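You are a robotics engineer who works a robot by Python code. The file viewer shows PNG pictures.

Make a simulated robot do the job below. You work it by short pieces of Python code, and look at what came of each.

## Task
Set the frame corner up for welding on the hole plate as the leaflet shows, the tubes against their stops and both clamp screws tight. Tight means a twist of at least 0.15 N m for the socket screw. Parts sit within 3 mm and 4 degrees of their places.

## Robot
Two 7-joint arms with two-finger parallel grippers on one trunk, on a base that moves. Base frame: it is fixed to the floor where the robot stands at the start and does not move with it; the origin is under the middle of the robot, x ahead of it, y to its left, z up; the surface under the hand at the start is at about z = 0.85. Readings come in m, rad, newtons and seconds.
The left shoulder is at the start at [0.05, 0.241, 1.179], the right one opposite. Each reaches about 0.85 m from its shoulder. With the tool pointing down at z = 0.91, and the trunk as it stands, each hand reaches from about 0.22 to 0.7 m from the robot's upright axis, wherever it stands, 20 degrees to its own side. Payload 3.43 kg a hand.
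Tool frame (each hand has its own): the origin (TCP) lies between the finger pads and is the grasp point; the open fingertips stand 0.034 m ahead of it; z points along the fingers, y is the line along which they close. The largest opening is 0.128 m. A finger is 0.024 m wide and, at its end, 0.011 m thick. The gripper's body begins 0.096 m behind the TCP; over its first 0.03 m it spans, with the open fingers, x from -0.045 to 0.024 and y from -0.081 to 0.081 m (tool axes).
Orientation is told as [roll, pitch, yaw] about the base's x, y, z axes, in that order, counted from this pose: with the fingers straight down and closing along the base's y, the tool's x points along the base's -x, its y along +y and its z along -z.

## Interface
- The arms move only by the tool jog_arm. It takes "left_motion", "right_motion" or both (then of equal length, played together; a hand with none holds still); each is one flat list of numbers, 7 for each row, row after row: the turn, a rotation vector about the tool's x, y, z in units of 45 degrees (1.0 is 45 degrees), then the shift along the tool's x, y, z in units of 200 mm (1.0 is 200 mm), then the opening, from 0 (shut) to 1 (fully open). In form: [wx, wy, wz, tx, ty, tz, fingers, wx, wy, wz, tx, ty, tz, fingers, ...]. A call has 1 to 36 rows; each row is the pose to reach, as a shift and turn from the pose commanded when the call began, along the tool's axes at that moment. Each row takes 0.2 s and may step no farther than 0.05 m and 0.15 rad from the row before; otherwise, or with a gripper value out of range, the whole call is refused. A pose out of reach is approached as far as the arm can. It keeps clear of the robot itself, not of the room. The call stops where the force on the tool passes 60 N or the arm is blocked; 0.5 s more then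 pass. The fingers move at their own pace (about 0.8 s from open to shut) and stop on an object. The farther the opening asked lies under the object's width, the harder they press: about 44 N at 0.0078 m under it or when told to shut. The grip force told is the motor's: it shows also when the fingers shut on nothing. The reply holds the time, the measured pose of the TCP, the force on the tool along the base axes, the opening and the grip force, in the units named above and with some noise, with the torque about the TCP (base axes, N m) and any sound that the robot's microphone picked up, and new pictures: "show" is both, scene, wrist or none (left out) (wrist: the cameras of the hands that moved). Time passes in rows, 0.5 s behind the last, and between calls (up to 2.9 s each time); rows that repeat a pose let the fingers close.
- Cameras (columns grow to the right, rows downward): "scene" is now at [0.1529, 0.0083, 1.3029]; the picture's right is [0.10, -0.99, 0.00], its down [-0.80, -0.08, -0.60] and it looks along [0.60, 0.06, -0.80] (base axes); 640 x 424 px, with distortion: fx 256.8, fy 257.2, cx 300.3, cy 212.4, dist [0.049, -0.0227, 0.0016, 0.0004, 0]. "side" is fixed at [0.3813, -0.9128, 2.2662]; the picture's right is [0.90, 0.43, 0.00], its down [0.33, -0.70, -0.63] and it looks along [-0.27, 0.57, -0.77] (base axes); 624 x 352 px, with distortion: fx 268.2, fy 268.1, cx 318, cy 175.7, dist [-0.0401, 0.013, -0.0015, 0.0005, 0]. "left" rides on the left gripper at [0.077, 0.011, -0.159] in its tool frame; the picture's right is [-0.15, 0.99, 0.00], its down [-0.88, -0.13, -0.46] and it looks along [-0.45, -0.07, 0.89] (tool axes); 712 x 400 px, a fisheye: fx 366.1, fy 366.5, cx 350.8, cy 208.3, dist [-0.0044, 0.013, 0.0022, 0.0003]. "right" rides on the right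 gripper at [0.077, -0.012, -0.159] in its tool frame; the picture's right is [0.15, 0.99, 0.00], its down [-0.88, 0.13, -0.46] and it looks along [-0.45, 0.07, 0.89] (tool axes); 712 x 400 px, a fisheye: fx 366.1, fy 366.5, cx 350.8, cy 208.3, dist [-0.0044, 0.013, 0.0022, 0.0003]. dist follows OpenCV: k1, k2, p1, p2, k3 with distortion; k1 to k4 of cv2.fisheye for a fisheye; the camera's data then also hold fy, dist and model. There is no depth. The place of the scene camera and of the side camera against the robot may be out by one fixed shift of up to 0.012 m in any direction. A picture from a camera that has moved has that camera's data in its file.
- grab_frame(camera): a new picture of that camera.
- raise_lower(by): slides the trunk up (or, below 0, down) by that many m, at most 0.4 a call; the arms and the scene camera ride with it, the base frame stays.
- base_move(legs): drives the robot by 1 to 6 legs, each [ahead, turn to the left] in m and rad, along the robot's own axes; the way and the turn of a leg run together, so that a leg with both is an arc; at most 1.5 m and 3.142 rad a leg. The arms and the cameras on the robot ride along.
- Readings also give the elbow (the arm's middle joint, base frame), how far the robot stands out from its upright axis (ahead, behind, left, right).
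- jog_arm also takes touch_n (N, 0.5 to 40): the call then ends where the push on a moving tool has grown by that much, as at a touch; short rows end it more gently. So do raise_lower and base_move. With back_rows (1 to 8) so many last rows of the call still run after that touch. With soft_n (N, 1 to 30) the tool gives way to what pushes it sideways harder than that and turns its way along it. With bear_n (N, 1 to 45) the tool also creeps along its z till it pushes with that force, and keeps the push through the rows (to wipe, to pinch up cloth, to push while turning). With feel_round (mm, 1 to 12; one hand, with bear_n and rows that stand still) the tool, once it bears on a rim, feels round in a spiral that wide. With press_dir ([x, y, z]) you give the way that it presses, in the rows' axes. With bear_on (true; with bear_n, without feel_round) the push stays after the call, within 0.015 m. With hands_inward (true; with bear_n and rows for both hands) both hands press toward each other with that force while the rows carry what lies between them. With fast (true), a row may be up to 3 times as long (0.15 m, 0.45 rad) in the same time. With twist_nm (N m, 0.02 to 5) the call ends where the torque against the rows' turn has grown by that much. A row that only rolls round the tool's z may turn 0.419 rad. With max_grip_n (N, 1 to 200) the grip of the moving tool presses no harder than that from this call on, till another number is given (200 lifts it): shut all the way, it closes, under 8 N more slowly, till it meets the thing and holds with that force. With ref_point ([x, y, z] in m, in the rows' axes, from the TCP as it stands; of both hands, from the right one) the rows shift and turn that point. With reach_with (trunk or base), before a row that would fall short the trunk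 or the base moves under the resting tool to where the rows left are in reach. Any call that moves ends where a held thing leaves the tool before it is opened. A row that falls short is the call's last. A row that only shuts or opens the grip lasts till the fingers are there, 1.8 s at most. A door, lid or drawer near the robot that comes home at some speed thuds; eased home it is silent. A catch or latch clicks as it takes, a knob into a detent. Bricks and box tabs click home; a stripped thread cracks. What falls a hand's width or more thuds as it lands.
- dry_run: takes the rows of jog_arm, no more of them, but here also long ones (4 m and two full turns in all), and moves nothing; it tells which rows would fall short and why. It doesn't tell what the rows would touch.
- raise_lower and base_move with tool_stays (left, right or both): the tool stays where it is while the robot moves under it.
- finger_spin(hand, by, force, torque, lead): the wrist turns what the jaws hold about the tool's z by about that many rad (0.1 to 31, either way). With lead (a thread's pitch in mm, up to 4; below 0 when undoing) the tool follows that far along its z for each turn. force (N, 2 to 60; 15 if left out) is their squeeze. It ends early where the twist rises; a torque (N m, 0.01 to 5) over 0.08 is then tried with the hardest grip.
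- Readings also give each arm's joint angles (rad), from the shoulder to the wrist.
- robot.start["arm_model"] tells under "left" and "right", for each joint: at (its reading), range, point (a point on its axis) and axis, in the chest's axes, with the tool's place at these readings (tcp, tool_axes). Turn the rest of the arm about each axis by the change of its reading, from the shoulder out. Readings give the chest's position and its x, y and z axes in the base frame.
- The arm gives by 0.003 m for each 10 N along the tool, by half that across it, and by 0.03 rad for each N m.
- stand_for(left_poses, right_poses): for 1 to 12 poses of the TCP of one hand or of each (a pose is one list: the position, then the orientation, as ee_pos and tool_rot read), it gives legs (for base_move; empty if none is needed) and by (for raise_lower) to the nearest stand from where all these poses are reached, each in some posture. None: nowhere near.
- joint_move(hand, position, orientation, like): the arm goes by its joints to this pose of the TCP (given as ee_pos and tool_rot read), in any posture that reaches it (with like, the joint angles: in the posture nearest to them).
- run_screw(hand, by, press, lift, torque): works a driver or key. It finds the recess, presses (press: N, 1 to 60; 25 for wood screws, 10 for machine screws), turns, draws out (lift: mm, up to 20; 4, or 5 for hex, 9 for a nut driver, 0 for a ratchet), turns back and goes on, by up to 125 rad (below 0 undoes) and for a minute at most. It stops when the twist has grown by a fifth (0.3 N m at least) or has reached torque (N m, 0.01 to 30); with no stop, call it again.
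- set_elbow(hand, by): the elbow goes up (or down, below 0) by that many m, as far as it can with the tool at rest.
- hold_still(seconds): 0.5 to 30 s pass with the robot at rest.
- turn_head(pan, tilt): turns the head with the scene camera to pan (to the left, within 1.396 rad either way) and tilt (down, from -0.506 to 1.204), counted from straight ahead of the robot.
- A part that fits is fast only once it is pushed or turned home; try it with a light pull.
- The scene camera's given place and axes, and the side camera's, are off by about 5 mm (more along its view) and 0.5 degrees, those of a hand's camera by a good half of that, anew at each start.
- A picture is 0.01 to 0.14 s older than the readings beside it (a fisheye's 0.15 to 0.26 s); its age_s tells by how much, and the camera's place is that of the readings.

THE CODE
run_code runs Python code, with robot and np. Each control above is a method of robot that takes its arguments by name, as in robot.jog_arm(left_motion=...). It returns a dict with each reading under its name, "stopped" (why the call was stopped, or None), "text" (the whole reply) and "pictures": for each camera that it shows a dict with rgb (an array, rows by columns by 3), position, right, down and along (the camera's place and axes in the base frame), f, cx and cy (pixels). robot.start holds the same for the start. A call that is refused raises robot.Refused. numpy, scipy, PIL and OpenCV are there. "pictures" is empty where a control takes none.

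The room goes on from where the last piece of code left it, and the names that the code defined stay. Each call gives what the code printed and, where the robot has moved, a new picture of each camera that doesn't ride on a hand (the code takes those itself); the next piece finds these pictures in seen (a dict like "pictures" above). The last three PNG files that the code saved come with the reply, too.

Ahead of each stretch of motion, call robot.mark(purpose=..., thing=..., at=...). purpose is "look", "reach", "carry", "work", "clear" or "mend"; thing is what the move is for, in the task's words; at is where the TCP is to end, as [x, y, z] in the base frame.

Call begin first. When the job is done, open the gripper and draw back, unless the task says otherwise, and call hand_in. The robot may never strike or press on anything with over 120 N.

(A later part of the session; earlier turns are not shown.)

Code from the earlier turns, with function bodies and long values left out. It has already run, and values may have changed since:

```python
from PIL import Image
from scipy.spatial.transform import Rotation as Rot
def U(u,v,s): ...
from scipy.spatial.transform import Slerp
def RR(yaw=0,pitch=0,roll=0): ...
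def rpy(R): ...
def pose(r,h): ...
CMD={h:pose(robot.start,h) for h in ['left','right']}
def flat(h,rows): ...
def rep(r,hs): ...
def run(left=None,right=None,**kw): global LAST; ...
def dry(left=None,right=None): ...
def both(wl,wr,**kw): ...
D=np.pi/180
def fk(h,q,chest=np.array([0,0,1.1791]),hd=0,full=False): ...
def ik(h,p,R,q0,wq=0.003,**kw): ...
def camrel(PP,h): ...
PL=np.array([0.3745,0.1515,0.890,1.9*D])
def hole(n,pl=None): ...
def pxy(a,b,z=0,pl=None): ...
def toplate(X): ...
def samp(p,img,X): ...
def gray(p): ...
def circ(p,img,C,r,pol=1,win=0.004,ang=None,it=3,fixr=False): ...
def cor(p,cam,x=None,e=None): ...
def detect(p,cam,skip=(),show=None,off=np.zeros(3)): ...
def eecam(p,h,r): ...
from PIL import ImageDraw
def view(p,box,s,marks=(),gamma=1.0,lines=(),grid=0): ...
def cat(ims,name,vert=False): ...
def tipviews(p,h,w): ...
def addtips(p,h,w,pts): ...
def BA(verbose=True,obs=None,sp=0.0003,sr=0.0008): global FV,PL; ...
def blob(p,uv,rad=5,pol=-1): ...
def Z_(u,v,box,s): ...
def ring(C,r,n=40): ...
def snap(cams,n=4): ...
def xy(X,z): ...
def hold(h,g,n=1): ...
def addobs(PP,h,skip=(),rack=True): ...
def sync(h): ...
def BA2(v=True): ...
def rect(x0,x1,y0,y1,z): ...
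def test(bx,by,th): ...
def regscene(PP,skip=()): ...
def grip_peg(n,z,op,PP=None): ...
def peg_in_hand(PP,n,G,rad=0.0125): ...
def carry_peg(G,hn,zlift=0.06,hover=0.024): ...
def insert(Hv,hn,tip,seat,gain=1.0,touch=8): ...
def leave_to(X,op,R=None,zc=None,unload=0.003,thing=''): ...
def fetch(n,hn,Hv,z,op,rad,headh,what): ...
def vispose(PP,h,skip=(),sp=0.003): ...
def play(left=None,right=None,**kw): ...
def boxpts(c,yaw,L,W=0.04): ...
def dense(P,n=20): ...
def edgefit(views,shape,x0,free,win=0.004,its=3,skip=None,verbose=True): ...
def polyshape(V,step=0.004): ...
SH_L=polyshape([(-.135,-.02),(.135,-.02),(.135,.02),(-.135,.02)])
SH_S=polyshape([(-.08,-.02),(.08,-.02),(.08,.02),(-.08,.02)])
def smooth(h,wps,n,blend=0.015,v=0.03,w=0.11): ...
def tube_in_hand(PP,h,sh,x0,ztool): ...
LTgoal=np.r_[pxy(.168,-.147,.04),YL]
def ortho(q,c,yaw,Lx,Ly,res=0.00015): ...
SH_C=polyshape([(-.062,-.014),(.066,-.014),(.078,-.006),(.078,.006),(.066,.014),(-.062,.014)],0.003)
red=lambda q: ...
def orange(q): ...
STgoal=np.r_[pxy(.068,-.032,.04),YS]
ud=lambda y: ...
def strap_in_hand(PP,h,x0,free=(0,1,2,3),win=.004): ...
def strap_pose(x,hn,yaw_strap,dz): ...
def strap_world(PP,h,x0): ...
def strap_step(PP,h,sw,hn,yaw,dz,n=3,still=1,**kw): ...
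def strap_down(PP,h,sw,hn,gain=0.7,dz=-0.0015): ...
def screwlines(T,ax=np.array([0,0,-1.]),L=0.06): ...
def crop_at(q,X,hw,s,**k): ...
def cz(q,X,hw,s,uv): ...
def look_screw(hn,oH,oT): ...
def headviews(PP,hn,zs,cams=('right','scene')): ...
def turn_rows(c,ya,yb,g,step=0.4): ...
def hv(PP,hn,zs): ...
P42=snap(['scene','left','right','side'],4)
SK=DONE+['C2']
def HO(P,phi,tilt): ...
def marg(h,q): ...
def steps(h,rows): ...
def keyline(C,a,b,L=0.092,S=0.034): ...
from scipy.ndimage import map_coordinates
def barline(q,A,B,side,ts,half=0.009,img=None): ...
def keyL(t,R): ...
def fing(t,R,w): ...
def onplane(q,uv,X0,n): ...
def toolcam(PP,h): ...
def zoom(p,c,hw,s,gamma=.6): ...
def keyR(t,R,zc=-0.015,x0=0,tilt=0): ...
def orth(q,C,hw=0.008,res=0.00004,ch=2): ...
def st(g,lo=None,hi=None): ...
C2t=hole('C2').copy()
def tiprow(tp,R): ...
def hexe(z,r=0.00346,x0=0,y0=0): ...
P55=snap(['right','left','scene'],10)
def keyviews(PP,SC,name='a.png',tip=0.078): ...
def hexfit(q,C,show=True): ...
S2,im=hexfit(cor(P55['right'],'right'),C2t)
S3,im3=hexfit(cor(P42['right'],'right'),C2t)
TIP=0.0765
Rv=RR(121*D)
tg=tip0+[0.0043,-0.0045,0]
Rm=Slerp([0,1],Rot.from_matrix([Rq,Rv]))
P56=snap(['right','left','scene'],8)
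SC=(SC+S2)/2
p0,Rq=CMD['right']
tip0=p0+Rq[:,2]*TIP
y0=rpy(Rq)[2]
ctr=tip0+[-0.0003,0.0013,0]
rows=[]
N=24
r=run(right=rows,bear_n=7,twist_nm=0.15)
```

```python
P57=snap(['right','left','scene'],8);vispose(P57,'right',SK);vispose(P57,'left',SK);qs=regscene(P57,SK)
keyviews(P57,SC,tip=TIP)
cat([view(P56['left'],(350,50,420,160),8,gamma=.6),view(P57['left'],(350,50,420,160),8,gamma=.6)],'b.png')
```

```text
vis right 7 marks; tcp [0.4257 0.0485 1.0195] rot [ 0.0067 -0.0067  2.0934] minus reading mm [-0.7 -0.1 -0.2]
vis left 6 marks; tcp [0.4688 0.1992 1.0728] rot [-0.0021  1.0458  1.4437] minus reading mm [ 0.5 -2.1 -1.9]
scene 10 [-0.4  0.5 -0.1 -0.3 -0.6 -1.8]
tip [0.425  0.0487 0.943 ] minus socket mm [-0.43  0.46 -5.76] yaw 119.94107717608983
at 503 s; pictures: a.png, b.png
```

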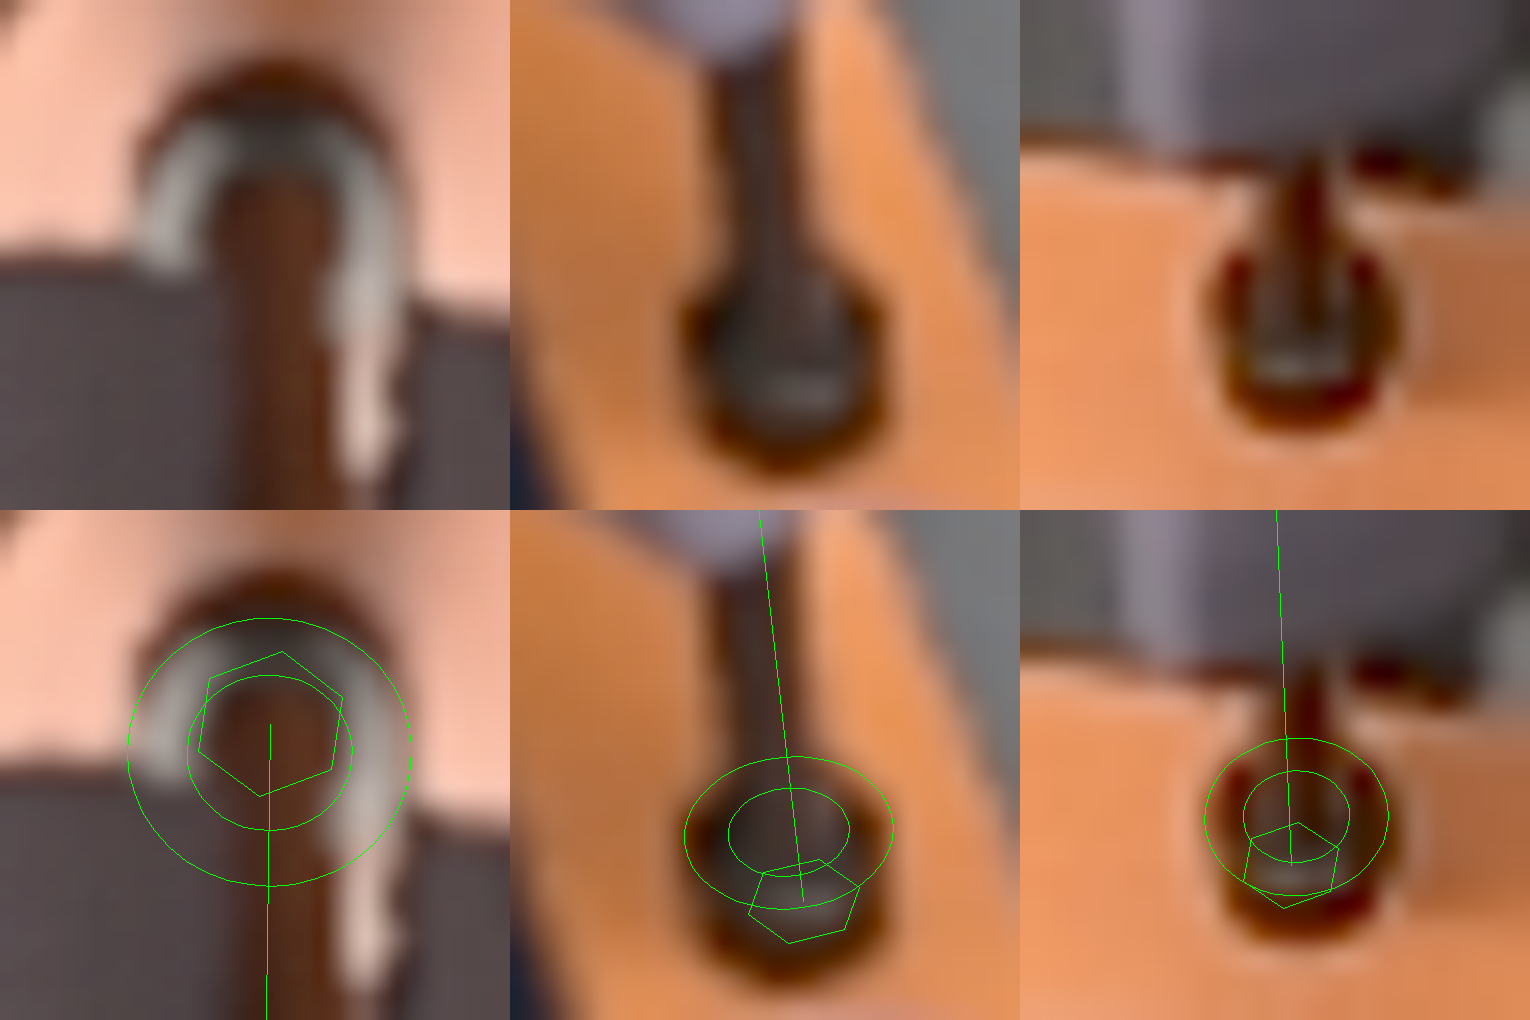

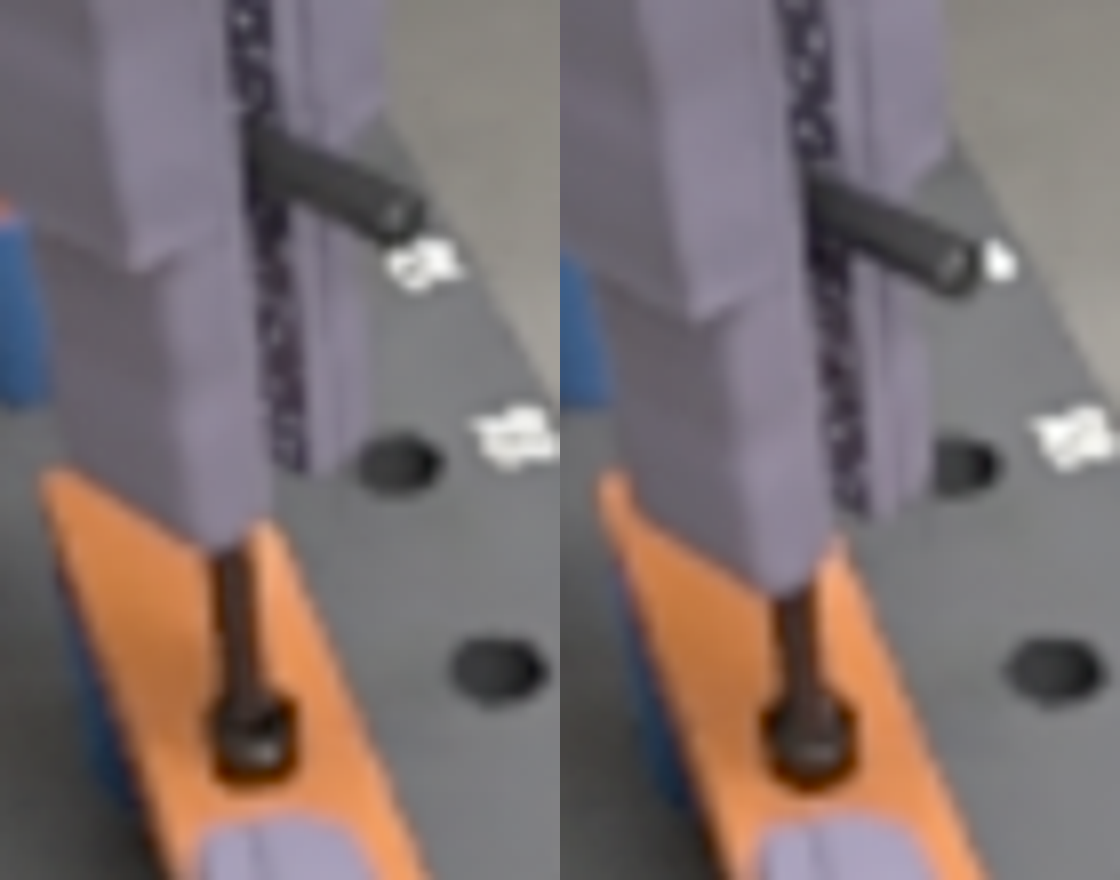

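```python
def rollrows(angs):
    p0,Rq=CMD['right'];return [(p0,Rq@Rot.from_rotvec([0,0,a_]).as_matrix(),0.0) for a_ in angs]
yA=rpy(CMD['right'][1])[2]
r=run(right=rollrows(np.arange(1,37)*0.05),bear_n=7,twist_nm=0.28)
print('turned',(yA-r['right_tool_rot'][2])/D)
```

```text
t 508.9 stopped stopped in row 23 (right hand): the torque grew by the amount asked; the commanded pose is now the measured one
  right pos [0.4259, 0.0482, 1.0198] rot [-0.006, -0.001, 0.943] F [0.1, -0.6, -0.2] M [-0.05, -0.03, 0.08] w 0.0055 gf 43.9 
    q [1.431, 0.075, -1.262, 1.682, 1.454, -1.885, 0.661] cmd [0.4259 0.0482 1.0198]
  | right joints allow a turn about the tool's z of: [2.269, -3.665]
  | stopped in row 23 (right hand): the torque grew by the amount asked; the commanded pose is now the measured one
turned 63.19724480292979
at 509 s; pictures: scene, side
```

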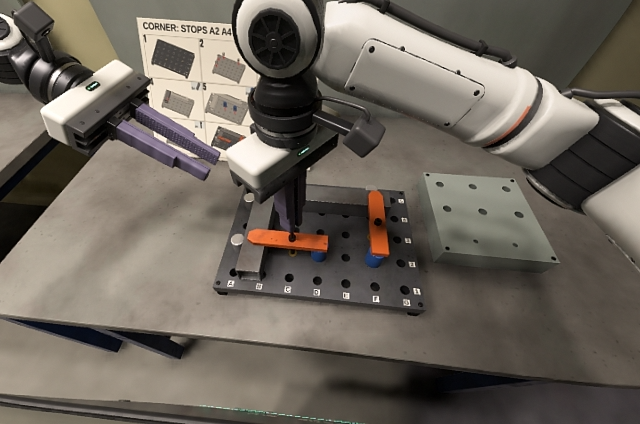

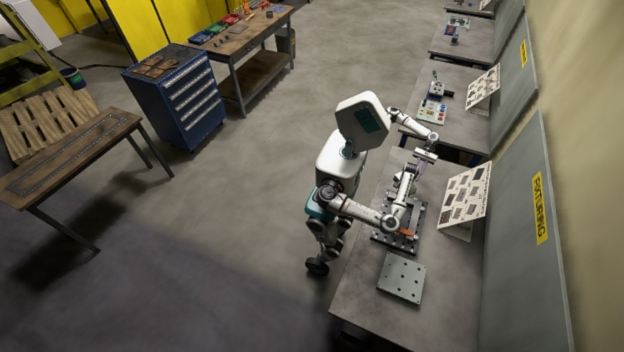

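```python
yA=rpy(CMD['right'][1])[2]
r=run(right=rollrows([0.02,0.04,0.055,0.07,0.07,0.07]),twist_nm=0.4)
print('turned',(yA-r['right_tool_rot'][2])/D)
ms=[r['right_moment']]
r=robot.hold_still(seconds=0.5);LAST=r;ms.append(r['right_moment']);print(ms,r['right_width'],r['right_mean force'],r['right_tool_rot'])
```

```text
t 510.7 stopped None
  right pos [0.4263, 0.0484, 1.0198] rot [-0.002, 0.001, 0.87] F [1.2, -1.7, 0.4] M [-0.1, -0.03, 0.28] w 0.0055 gf 44.0 
    q [1.496, 0.089, -1.332, 1.676, 1.518, -1.815, 0.737] cmd [0.4259 0.0482 1.0198]
  | right joints allow a turn about the tool's z of: [2.269, -3.665]
turned 4.182591904455007
[[-0.1, -0.03, 0.28], [-0.09, 0.01, 0.27]] 0.0055 [0.76, -2.04, 0.38] [-0.004, 0.001, 0.87]
at 511 s; pictures: scene, side
```

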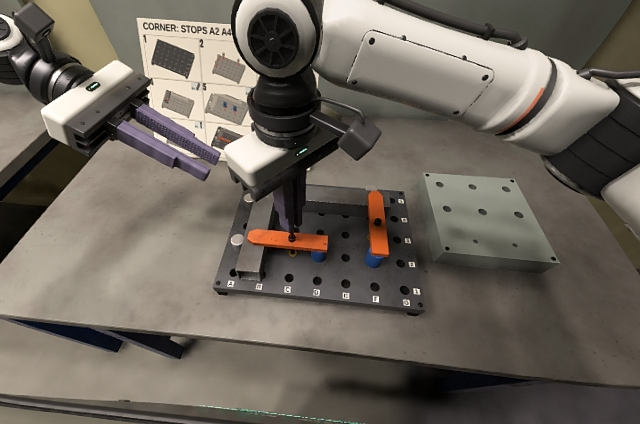

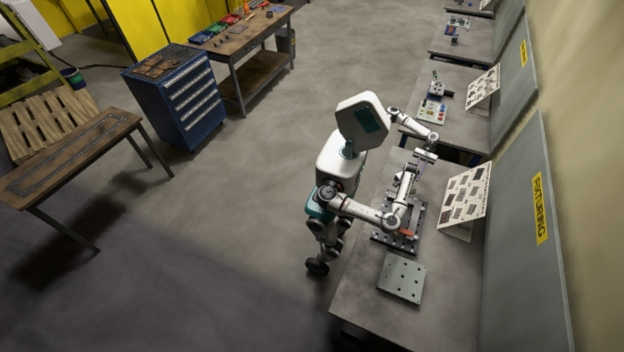

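```python
p0,Rq=CMD['right'];Rb=Rq@Rot.from_rotvec([0,0,-0.095]).as_matrix()
F3t=hole('F3').copy();F3t[2]=0.9488
rows=[(p0,Rq@Rot.from_rotvec([0,0,-0.05]).as_matrix(),0),(p0,Rb,0),(p0+[0,0,.002],Rb,0),(p0+[0,0,.006],Rb,0),(p0+[0,0,.012],Rb,0)]
Rv=RR(60*D);tg=F3t+[-0.0015,0.005,0.008+TIP]
save=CMD['right'];CMD['right']=(rows[-1][0],Rb)
rows+=smooth('right',[(p0+[0.003,-0.008,0.026],Rb,0),(tg+[-0.004,0.012,0.012],Rv,0),(tg,Rv,0)],11,blend=0.012)
CMD['right']=save
rows+=rows[-1:]*2
steps('right',rows);print(np.round([a_[0][2]-TIP for a_ in rows],4))
robot.mark(purpose='carry',thing='hex key',at=[float(x) for x in tg])
r=run(right=rows)
P58=snap(['right','left','scene'],8);vispose(P58,'right',SK);vispose(P58,'left',SK);qs=regscene(P58,SK)
keyviews(P58,F3t,tip=TIP)
SF,im=hexfit(cor(P58['right'],'right'),F3t);print(SF,F3t);im.save('b.png')
```

```text
right max step 0.021104112338922034 0.04999999999999999
[0.9433 0.9433 0.9453 0.9493 0.9553 0.9571 0.9645 0.9692 0.9692 0.9691 0.969  0.9689 0.9688 0.9644 0.9582 0.9568 0.9568 0.9568]
t 514.9 stopped None
  right pos [0.4799, -0.0942, 1.0303] rot [0.001, 0.007, 1.041] F [0.3, 0.6, -0.6] M [-0.03, -0.01, -0.01] w 0.0054 gf 44.2 
    q [1.583, 0.532, -1.398, 1.81, 1.628, -1.747, 0.279] cmd [ 0.478  -0.0955  1.0333]
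  | right joints allow a turn about the tool's z of: [2.793, -3.142]
vis right 12 marks; tcp [ 0.4801 -0.0941  1.0313] rot [0.0033 0.005  1.041 ] minus reading mm [0.2 0.1 1. ]
vis left 9 marks; tcp [0.469  0.1994 1.0723] rot [-0.0033  1.0469  1.4429] minus reading mm [ 0.3 -2.1 -2.1]
scene 9 [-0.2  0.4 -0.3 -0.5 -0.4 -0.3]
tip [ 0.4797 -0.0943  0.9548] minus socket mm [0.21 6.17 5.97] yaw 59.643753918967455
r 2.7791666666666663 6th 0.1549794182993352 corner at 37.78007618083075 harmonics 2..9 [0.585 0.282 0.194 0.192 0.155 0.12  0.043 0.154]
[ 0.478  -0.1009  0.9488] [ 0.4795 -0.1005  0.9488]
at 515 s; pictures: scene, side, a.png, b.png
```

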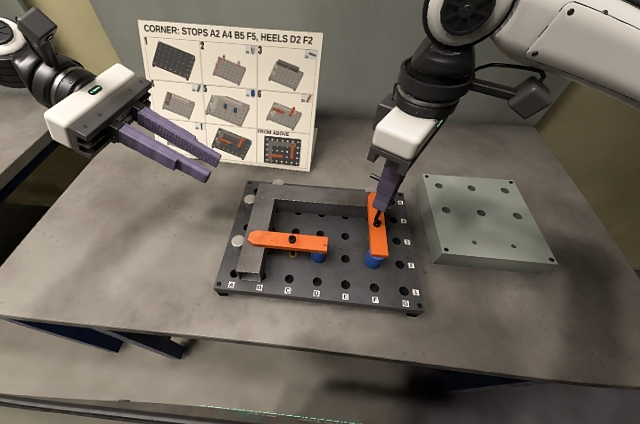

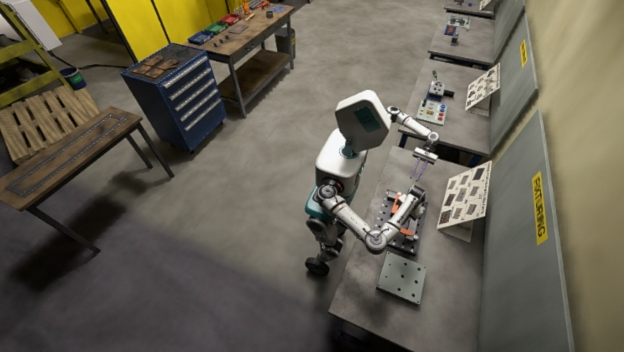

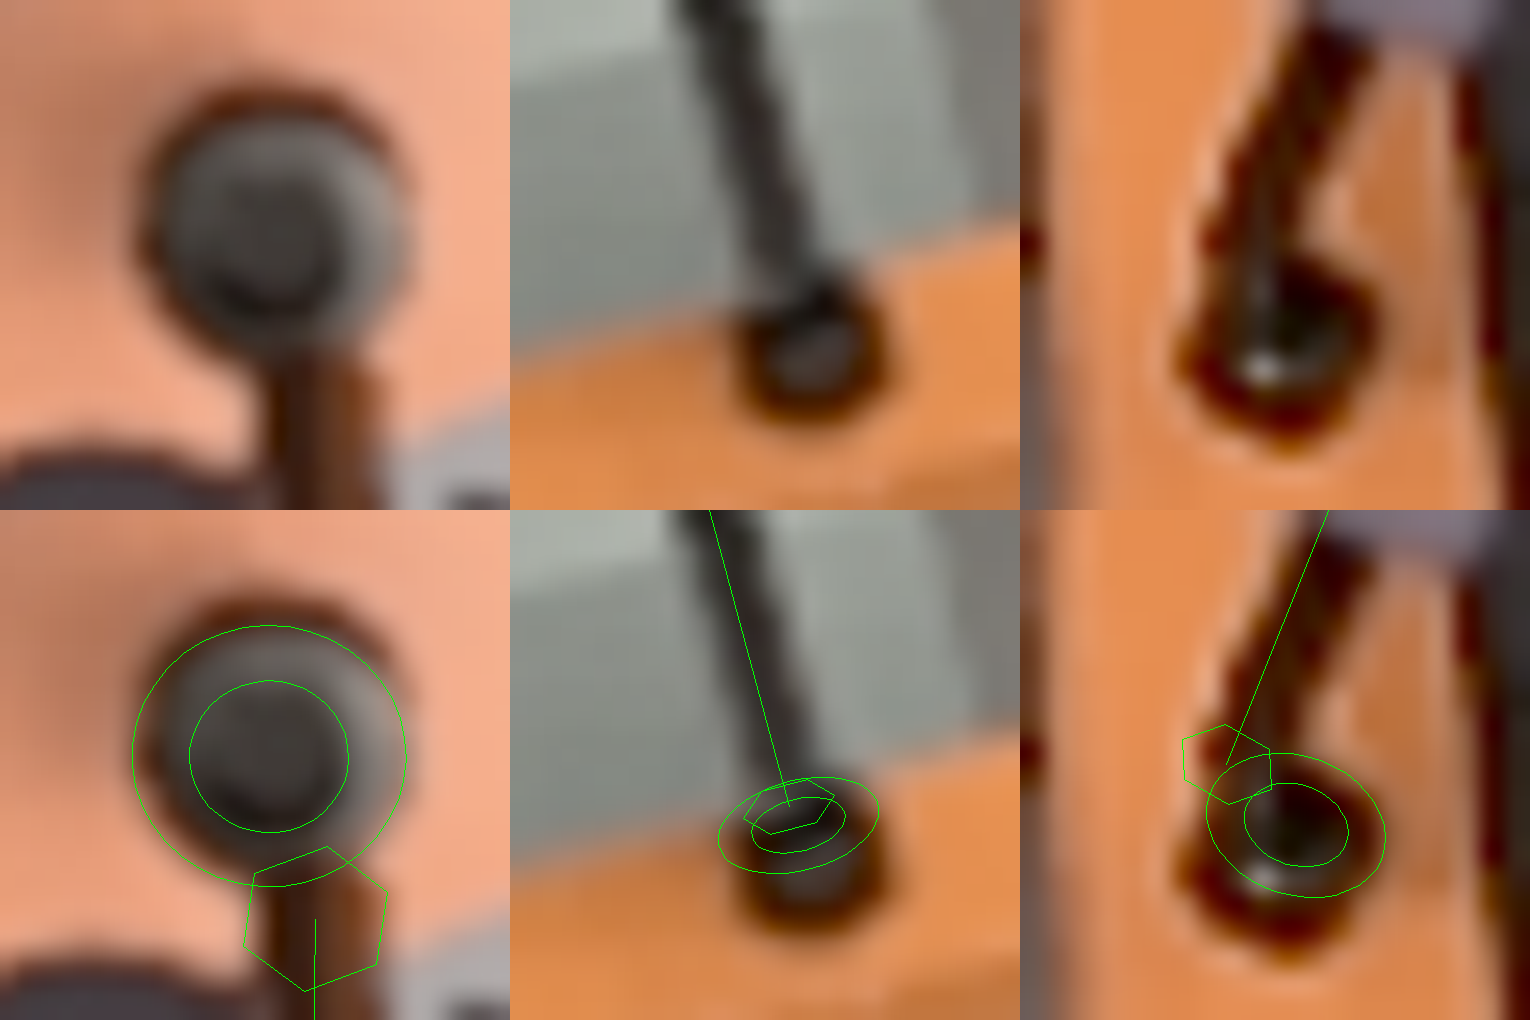

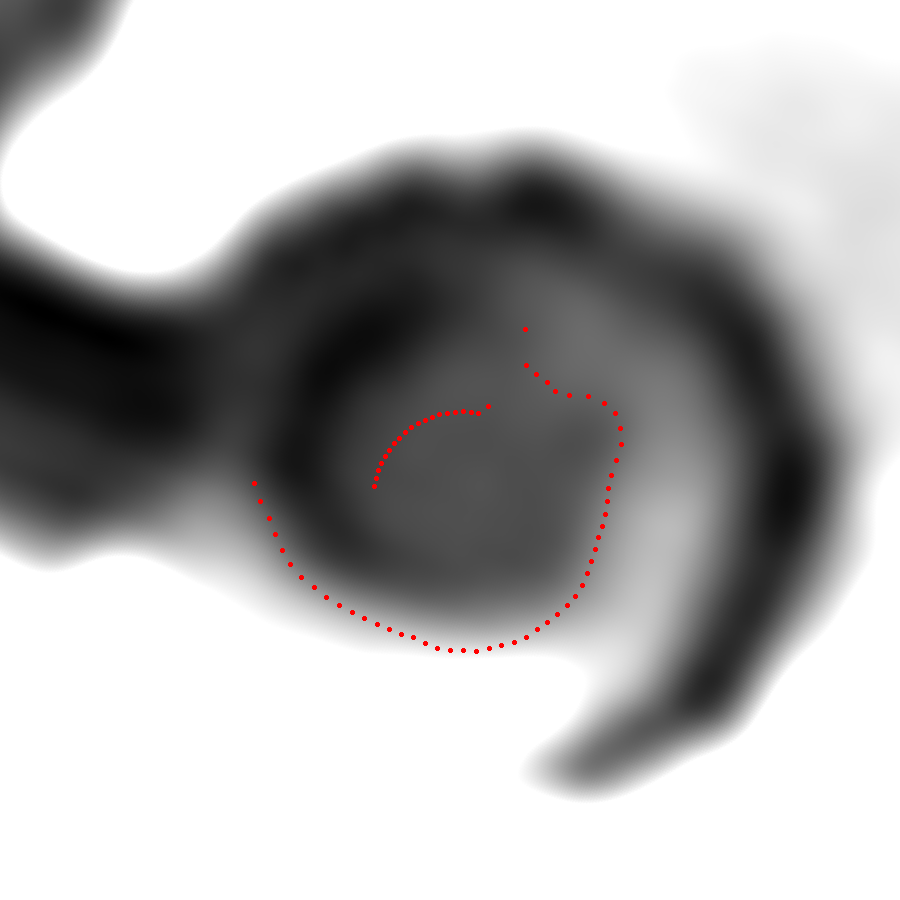

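```python
CMD['right']=P58['vis_right'];p0,Rq=CMD['right'];tip0=p0+Rq[:,2]*TIP
Rv=RR(60*D);tg=tip0+[-0.0002,-0.0060,0]
Rm=Slerp([0,1],Rot.from_matrix([Rq,Rv]))
rows=[tiprow(tip0+(tg-tip0)*f+[0,0,-d*1e-3],Rm(f).as_matrix()) for f,d in [(.3,0.5),(.7,2),(.93,3.5),(1,4.7),(1,5.7),(1,6.7),(1,7.7),(1,8.7),(1,9.7),(1,10.7),(1,11.7),(1,12.7)]]
robot.mark(purpose='work',thing='clamp screw at F3',at=[0.4795,-0.1005,1.020])
r=run(right=rows,touch_n=3)
P59=snap(['right','left','scene'],8);vispose(P59,'right',SK);vispose(P59,'left',SK);qs=regscene(P59,SK)
keyviews(P59,F3t,tip=TIP)
```

```text
t 517.5 stopped stopped in row 11 (right hand): the force on the tool changed by as much as was asked; the commanded pose now lies on the row's line, as far along as the tool got
  right pos [0.4784, -0.101, 1.0237] rot [0.0, -0.002, 1.051] F [0.1, 0.2, 0.2] M [0.04, -0.01, -0.03] w 0.0054 gf 44.3 
    q [1.567, 0.562, -1.398, 1.841, 1.614, -1.735, 0.269] cmd [ 0.4784 -0.101   1.0237]
  | right joints allow a turn about the tool's z of: [2.618, -3.142]
  | stopped in row 11 (right hand): the force on the tool changed by as much as was asked; the commanded pose now lies on the row's line, as far along as the tool got
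vis right 12 marks; tcp [ 0.4773 -0.1009  1.0243] rot [ 0.0022 -0.0027  1.0502] minus reading mm [-1.1  0.1  0.6]
vis left 9 marks; tcp [0.469  0.1994 1.0721] rot [-0.0033  1.0467  1.4429] minus reading mm [ 0.4 -2.1 -2.3]
scene 10 [-0.1  0.5 -0.4 -0.5 -0.2 -0.9]
tip [ 0.4772 -0.1006  0.9478] minus socket mm [-2.29 -0.1  -0.98] yaw 60.17100534077691
at 518 s; pictures: scene, side, a.png
```

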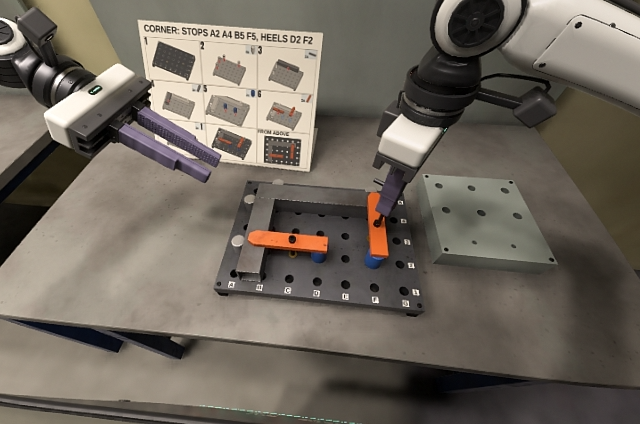

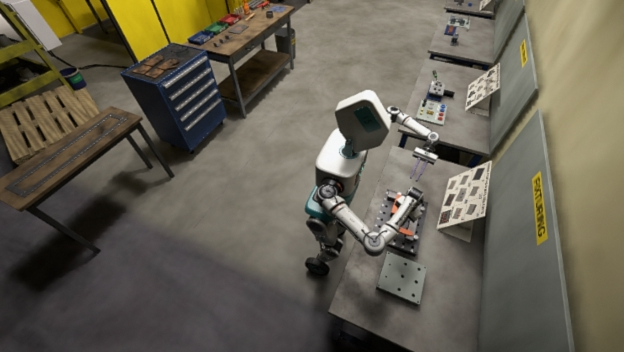

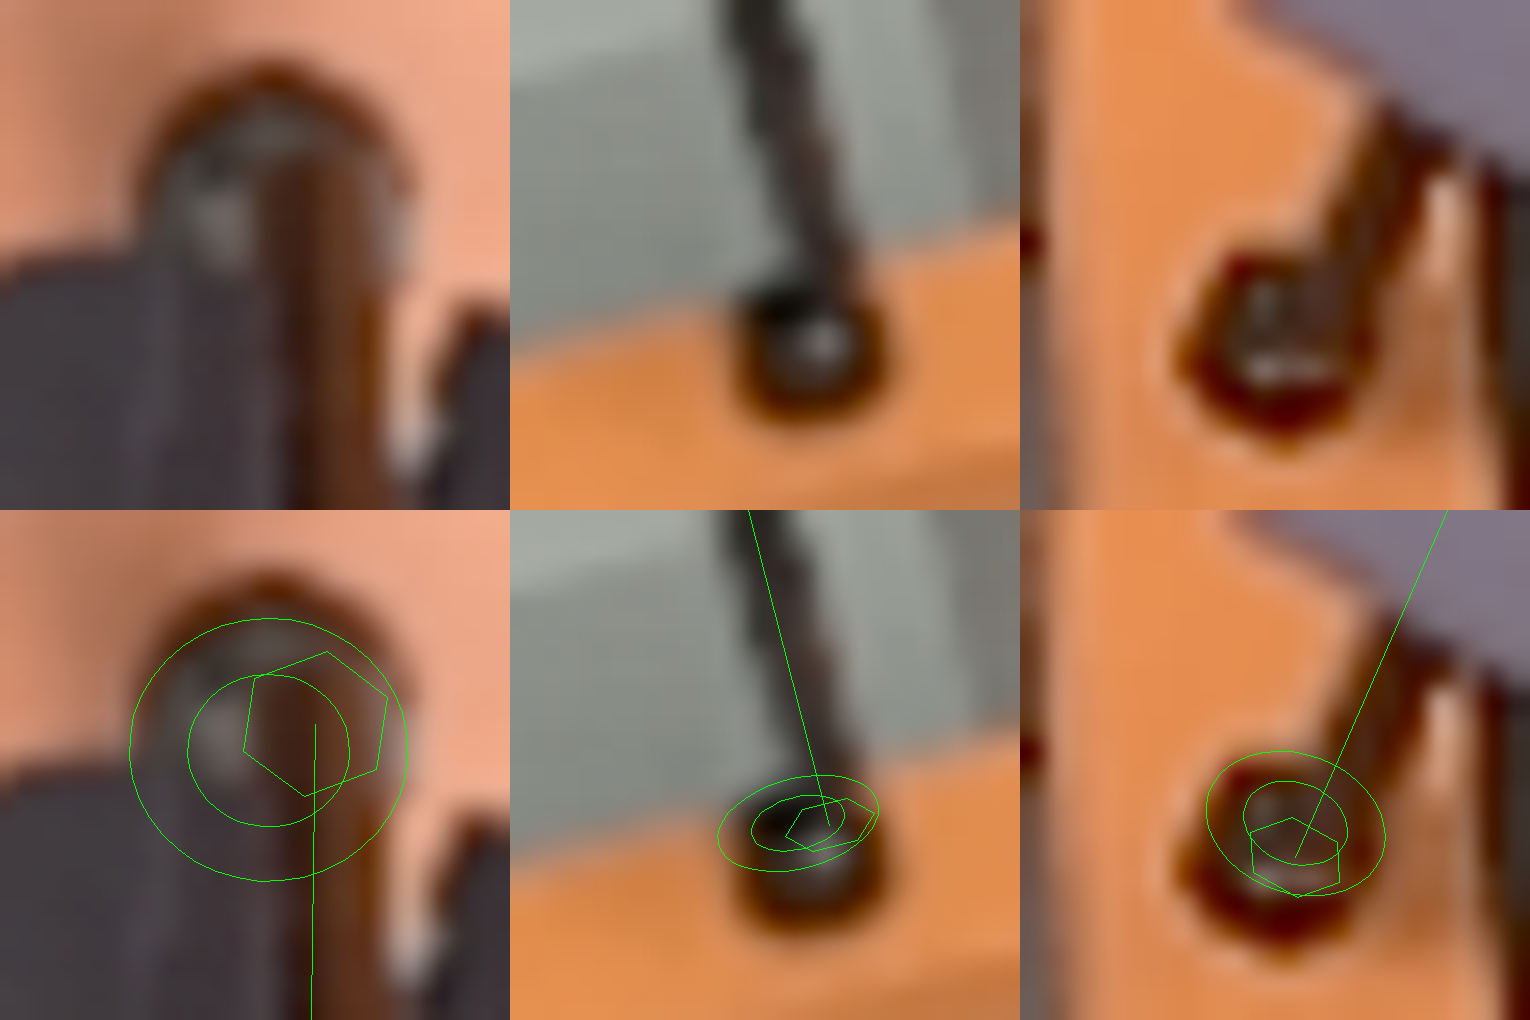

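```python
p0,Rq=CMD['right'];tip0=p0+Rq[:,2]*TIP;y0=rpy(Rq)[2]
ctr=tip0+[0.0021,0.0003,0]
rows=[];N=30
for i in range(1,N+1):
    f=min(1,i/4);rad=0.0008*min(1,max(0,i-5)/12);ph=2*np.pi*(i-5)/7.0
    dy=-2.5*D*i-4.5*D*np.sin(i*np.pi/2)
    R=Rot.from_euler('z',dy).as_matrix()@Rq
    rows.append(tiprow(tip0+(ctr-tip0)*f+rad*np.array([np.cos(ph),np.sin(ph),0]),R))
steps('right',rows)
r=run(right=rows,bear_n=7,twist_nm=0.14)
print('turned',(y0-r['right_tool_rot'][2])/D)
P60=snap(['right','left','scene'],6);vispose(P60,'right',SK);vispose(P60,'left',SK);qs=regscene(P60,SK)
keyviews(P60,F3t,tip=TIP)
```

```text
right max step 0.0007124974245822574 0.12217304763960334
t 522.3 stopped stopped in row 22 (right hand): the torque grew by the amount asked; the commanded pose is now the measured one
  right pos [0.4796, -0.0996, 1.0179] rot [-0.001, -0.005, 0.208] F [-0.5, -0.3, 0.9] M [-0.01, -0.01, -0.03] w 0.0054 gf 44.5 
    q [1.538, 0.555, -1.379, 1.836, 1.587, -1.745, 1.108] cmd [ 0.4796 -0.0996  1.0179]
  | right joints allow a turn about the tool's z of: [1.92, -4.014]
  | stopped in row 22 (right hand): the torque grew by the amount asked; the commanded pose is now the measured one
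turned 48.30034212952838
vis right 19 marks; tcp [ 0.4801 -0.1002  1.0195] rot [ 0.0002 -0.0042  0.2065] minus reading mm [ 0.5 -0.6  1.6]
vis left 9 marks; tcp [0.469  0.1993 1.0725] rot [-0.0032  1.0465  1.4431] minus reading mm [ 0.3 -2.2 -2. ]
scene 10 [-0.1  0.5 -0.4 -0.5 -0.2 -1. ]
tip [ 0.4804 -0.1001  0.943 ] minus socket mm [ 0.92  0.42 -5.83] yaw 11.82965306466641
at 522 s; pictures: scene, side, a.png
```

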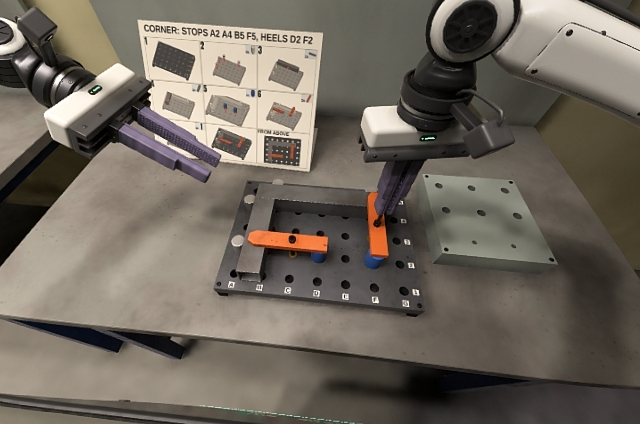

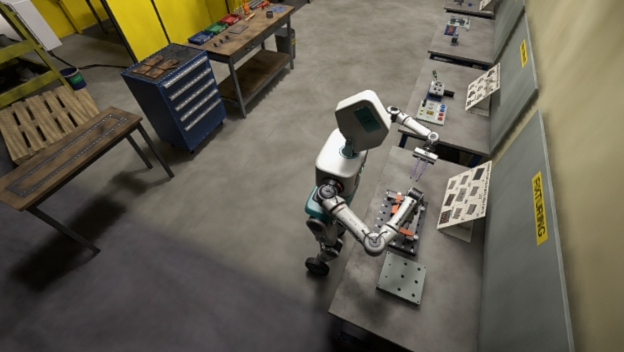

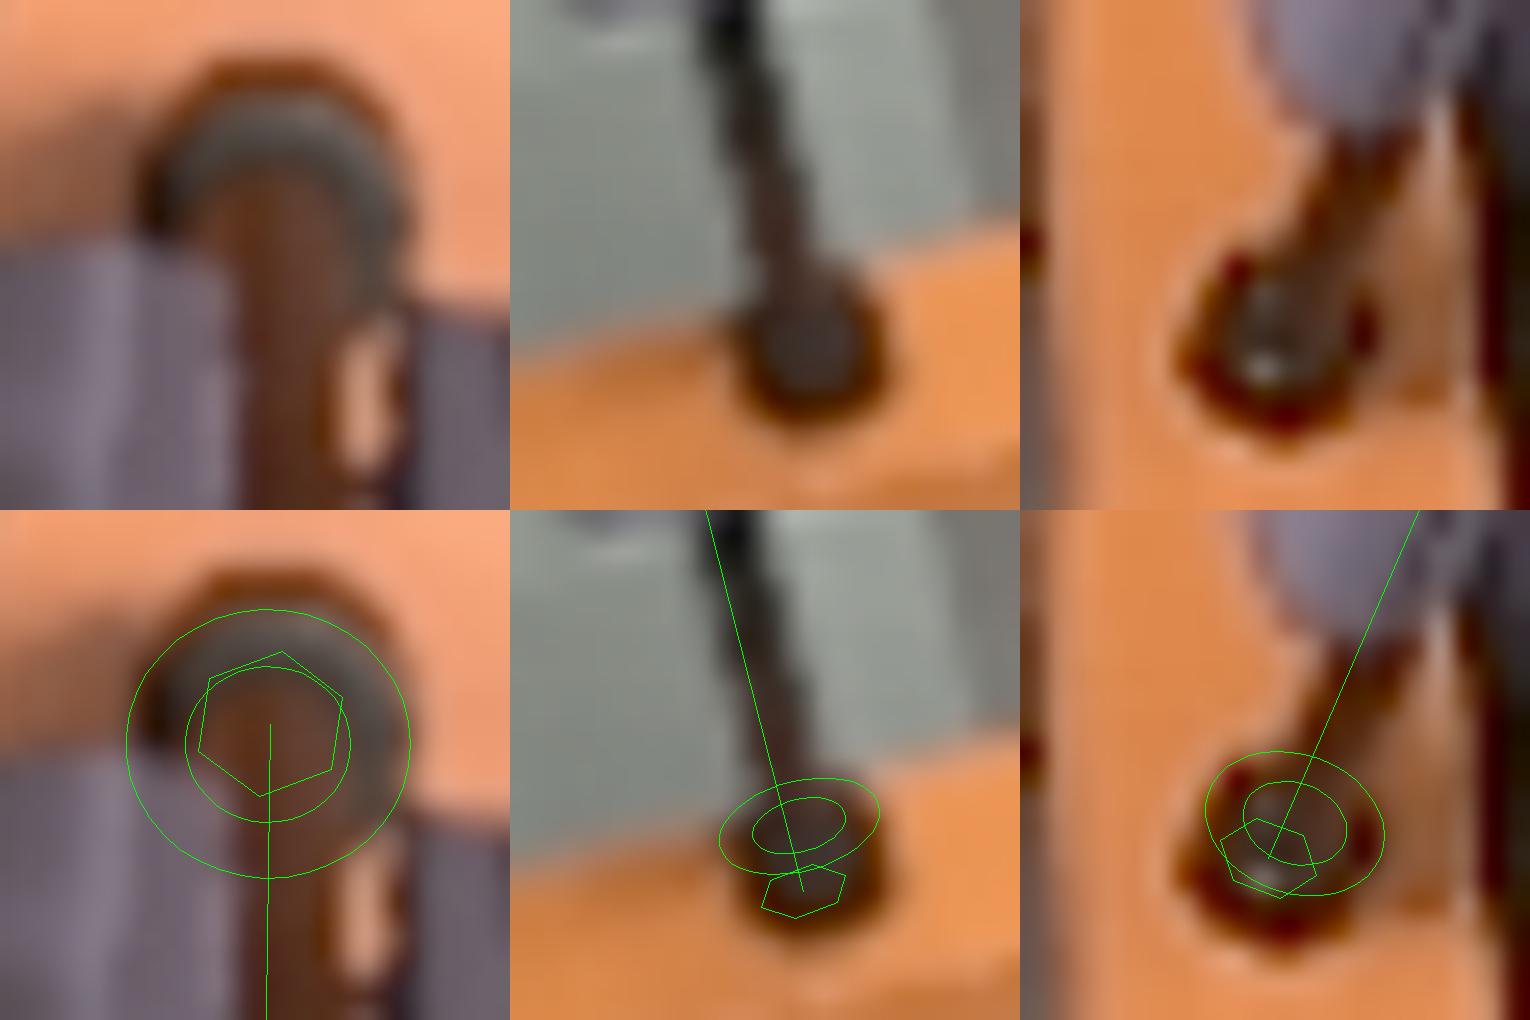

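```python
yA=rpy(CMD['right'][1])[2]
r=run(right=rollrows(np.arange(1,34)*0.05),bear_n=7,twist_nm=0.3)
print('turned',(yA-r['right_tool_rot'][2])/D)
```

```text
t 523.8 stopped stopped in row 5 (right hand): the torque grew by the amount asked; the commanded pose is now the measured one
  right pos [0.4794, -0.0995, 1.0179] rot [-0.004, -0.008, 0.024] F [0.4, -0.5, 0.6] M [-0.02, -0.03, 0.06] w 0.0053 gf 44.2 
    q [1.536, 0.553, -1.375, 1.84, 1.581, -1.751, 1.297] cmd [ 0.4794 -0.0995  1.0179]
  | right joints allow a turn about the tool's z of: [1.571, -4.189]
  | stopped in row 5 (right hand): the torque grew by the amount asked; the commanded pose is now the measured one
turned 10.542423430407146
at 524 s; pictures: scene, side
```

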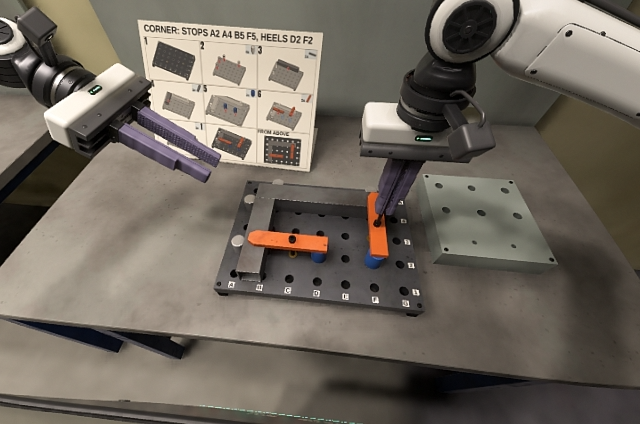

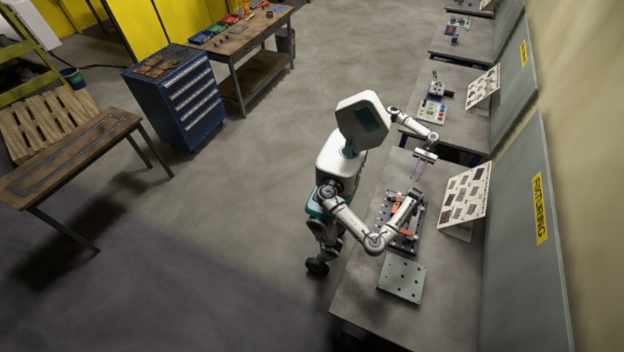

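```python
yA=rpy(CMD['right'][1])[2]
r=run(right=rollrows([0.025,0.05,0.07,0.085,0.085,0.085]),twist_nm=0.42)
print('turned',(yA-r['right_tool_rot'][2])/D)
ms=[r['right_moment']]
r=robot.hold_still(seconds=0.5);LAST=r;ms.append(r['right_moment']);print(ms,r['right_width'],r['right_mean force'],r['right_tool_rot'])
```

```text
t 525.9 stopped None
  right pos [0.4797, -0.0995, 1.0179] rot [-0.004, -0.005, -0.058] F [0.3, 0.1, -0.2] M [-0.01, -0.02, 0.31] w 0.0053 gf 44.6 
    q [1.534, 0.552, -1.374, 1.834, 1.583, -1.752, 1.375] cmd [ 0.4794 -0.0995  1.0179]
  | right joints allow a turn about the tool's z of: [1.571, -4.363]
turned 4.698253920072751
[[-0.01, -0.02, 0.31], [0.0, -0.01, 0.24]] 0.0053 [0.38, -0.13, 0.04] [-0.004, -0.004, -0.06]
at 526 s; pictures: scene, side
```

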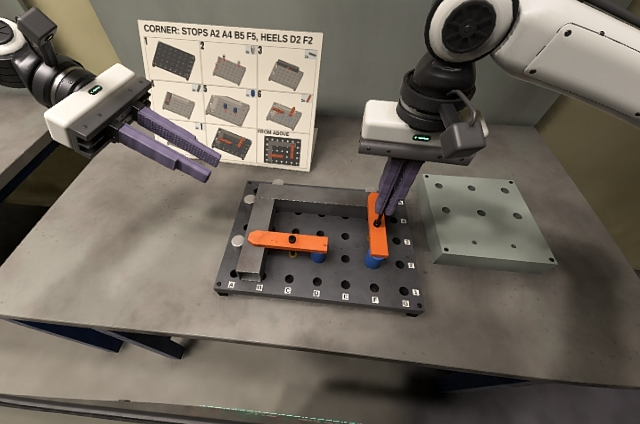

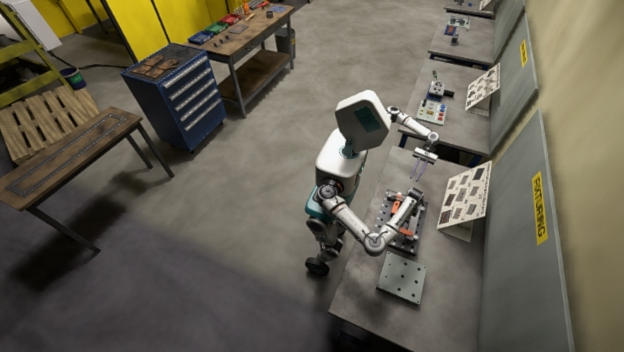

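```python
def finalcheck(PP,cams,name='a.png'):
    Q={c:cor(PP[c],c) for c in cams}
    u=np.array([np.cos(PL[3]),np.sin(PL[3]),0])
    out={}
    for n,hn,yaw in (('strap F','F3',PL[3]),('strap C','C2',PL[3]+np.pi/2)):
        x0=np.r_[hole(hn)[:2],0.9419,yaw]
        x=edgefit([(Q[c],None,orange(Q[c])) for c in cams if c!='scene'],SH_C,x0,[0,1,3],verbose=False)
        print(n,'off mm',np.round((x[:2]-x0[:2])*1e3,1),'deg',round((x[3]-yaw)/D,2));out[n]=x0
    for n,S_,x0 in (('long',SH_L,LTgoal),('short',SH_S,STgoal)):
        x=edgefit([(Q[c],None,None) for c in cams],S_,x0,[0,1,3],win=0.003,verbose=False)
        print(n,'off mm',np.round((x[:2]-x0[:2])*1e3,1),'deg',round((x[3]-x0[3])/D,2))
    L_=[SH_L.outline(LTgoal),SH_S.outline(STgoal)]+[SH_C.outline(x) for x in out.values()]+[ring(np.r_[hole(n)[:2],0.922],0.0125) for n in('A2','A4','B5','F5')]
    return Q,L_
P61=snap(['right','left','scene'],6);vispose(P61,'right',SK);vispose(P61,'left',SK);qs=regscene(P61,SK)
Q,L_=finalcheck(P61,['right','left','scene'])
view(Q['right'],(200,0,712,330),3,lines=L_,gamma=.7).save('a.png');view(Q['left'],(200,40,520,320),4,lines=L_,gamma=.7).save('b.png');view(Q['scene'],(205,165,435,320),6,lines=L_,gamma=.7).save('c.png')
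```

```text
vis right 15 marks; tcp [ 0.4803 -0.1001  1.0194] rot [-0.0027 -0.0042 -0.0594] minus reading mm [ 0.6 -0.6  1.5]
vis left 9 marks; tcp [0.469  0.1993 1.0724] rot [-0.003   1.0466  1.4434] minus reading mm [ 0.3 -2.2 -2.1]
scene 9 [-0.3  0.3 -0.3 -0.4 -0.4 -0.2]
strap F off mm [ 0.2 -0.4] deg -0.0
strap C off mm [0.1 0.2] deg -0.36
long off mm [-0.3 -0.2] deg 0.02
short off mm [ 0.  -0.4] deg 0.31
at 526 s; pictures: a.png, b.png, c.png
```

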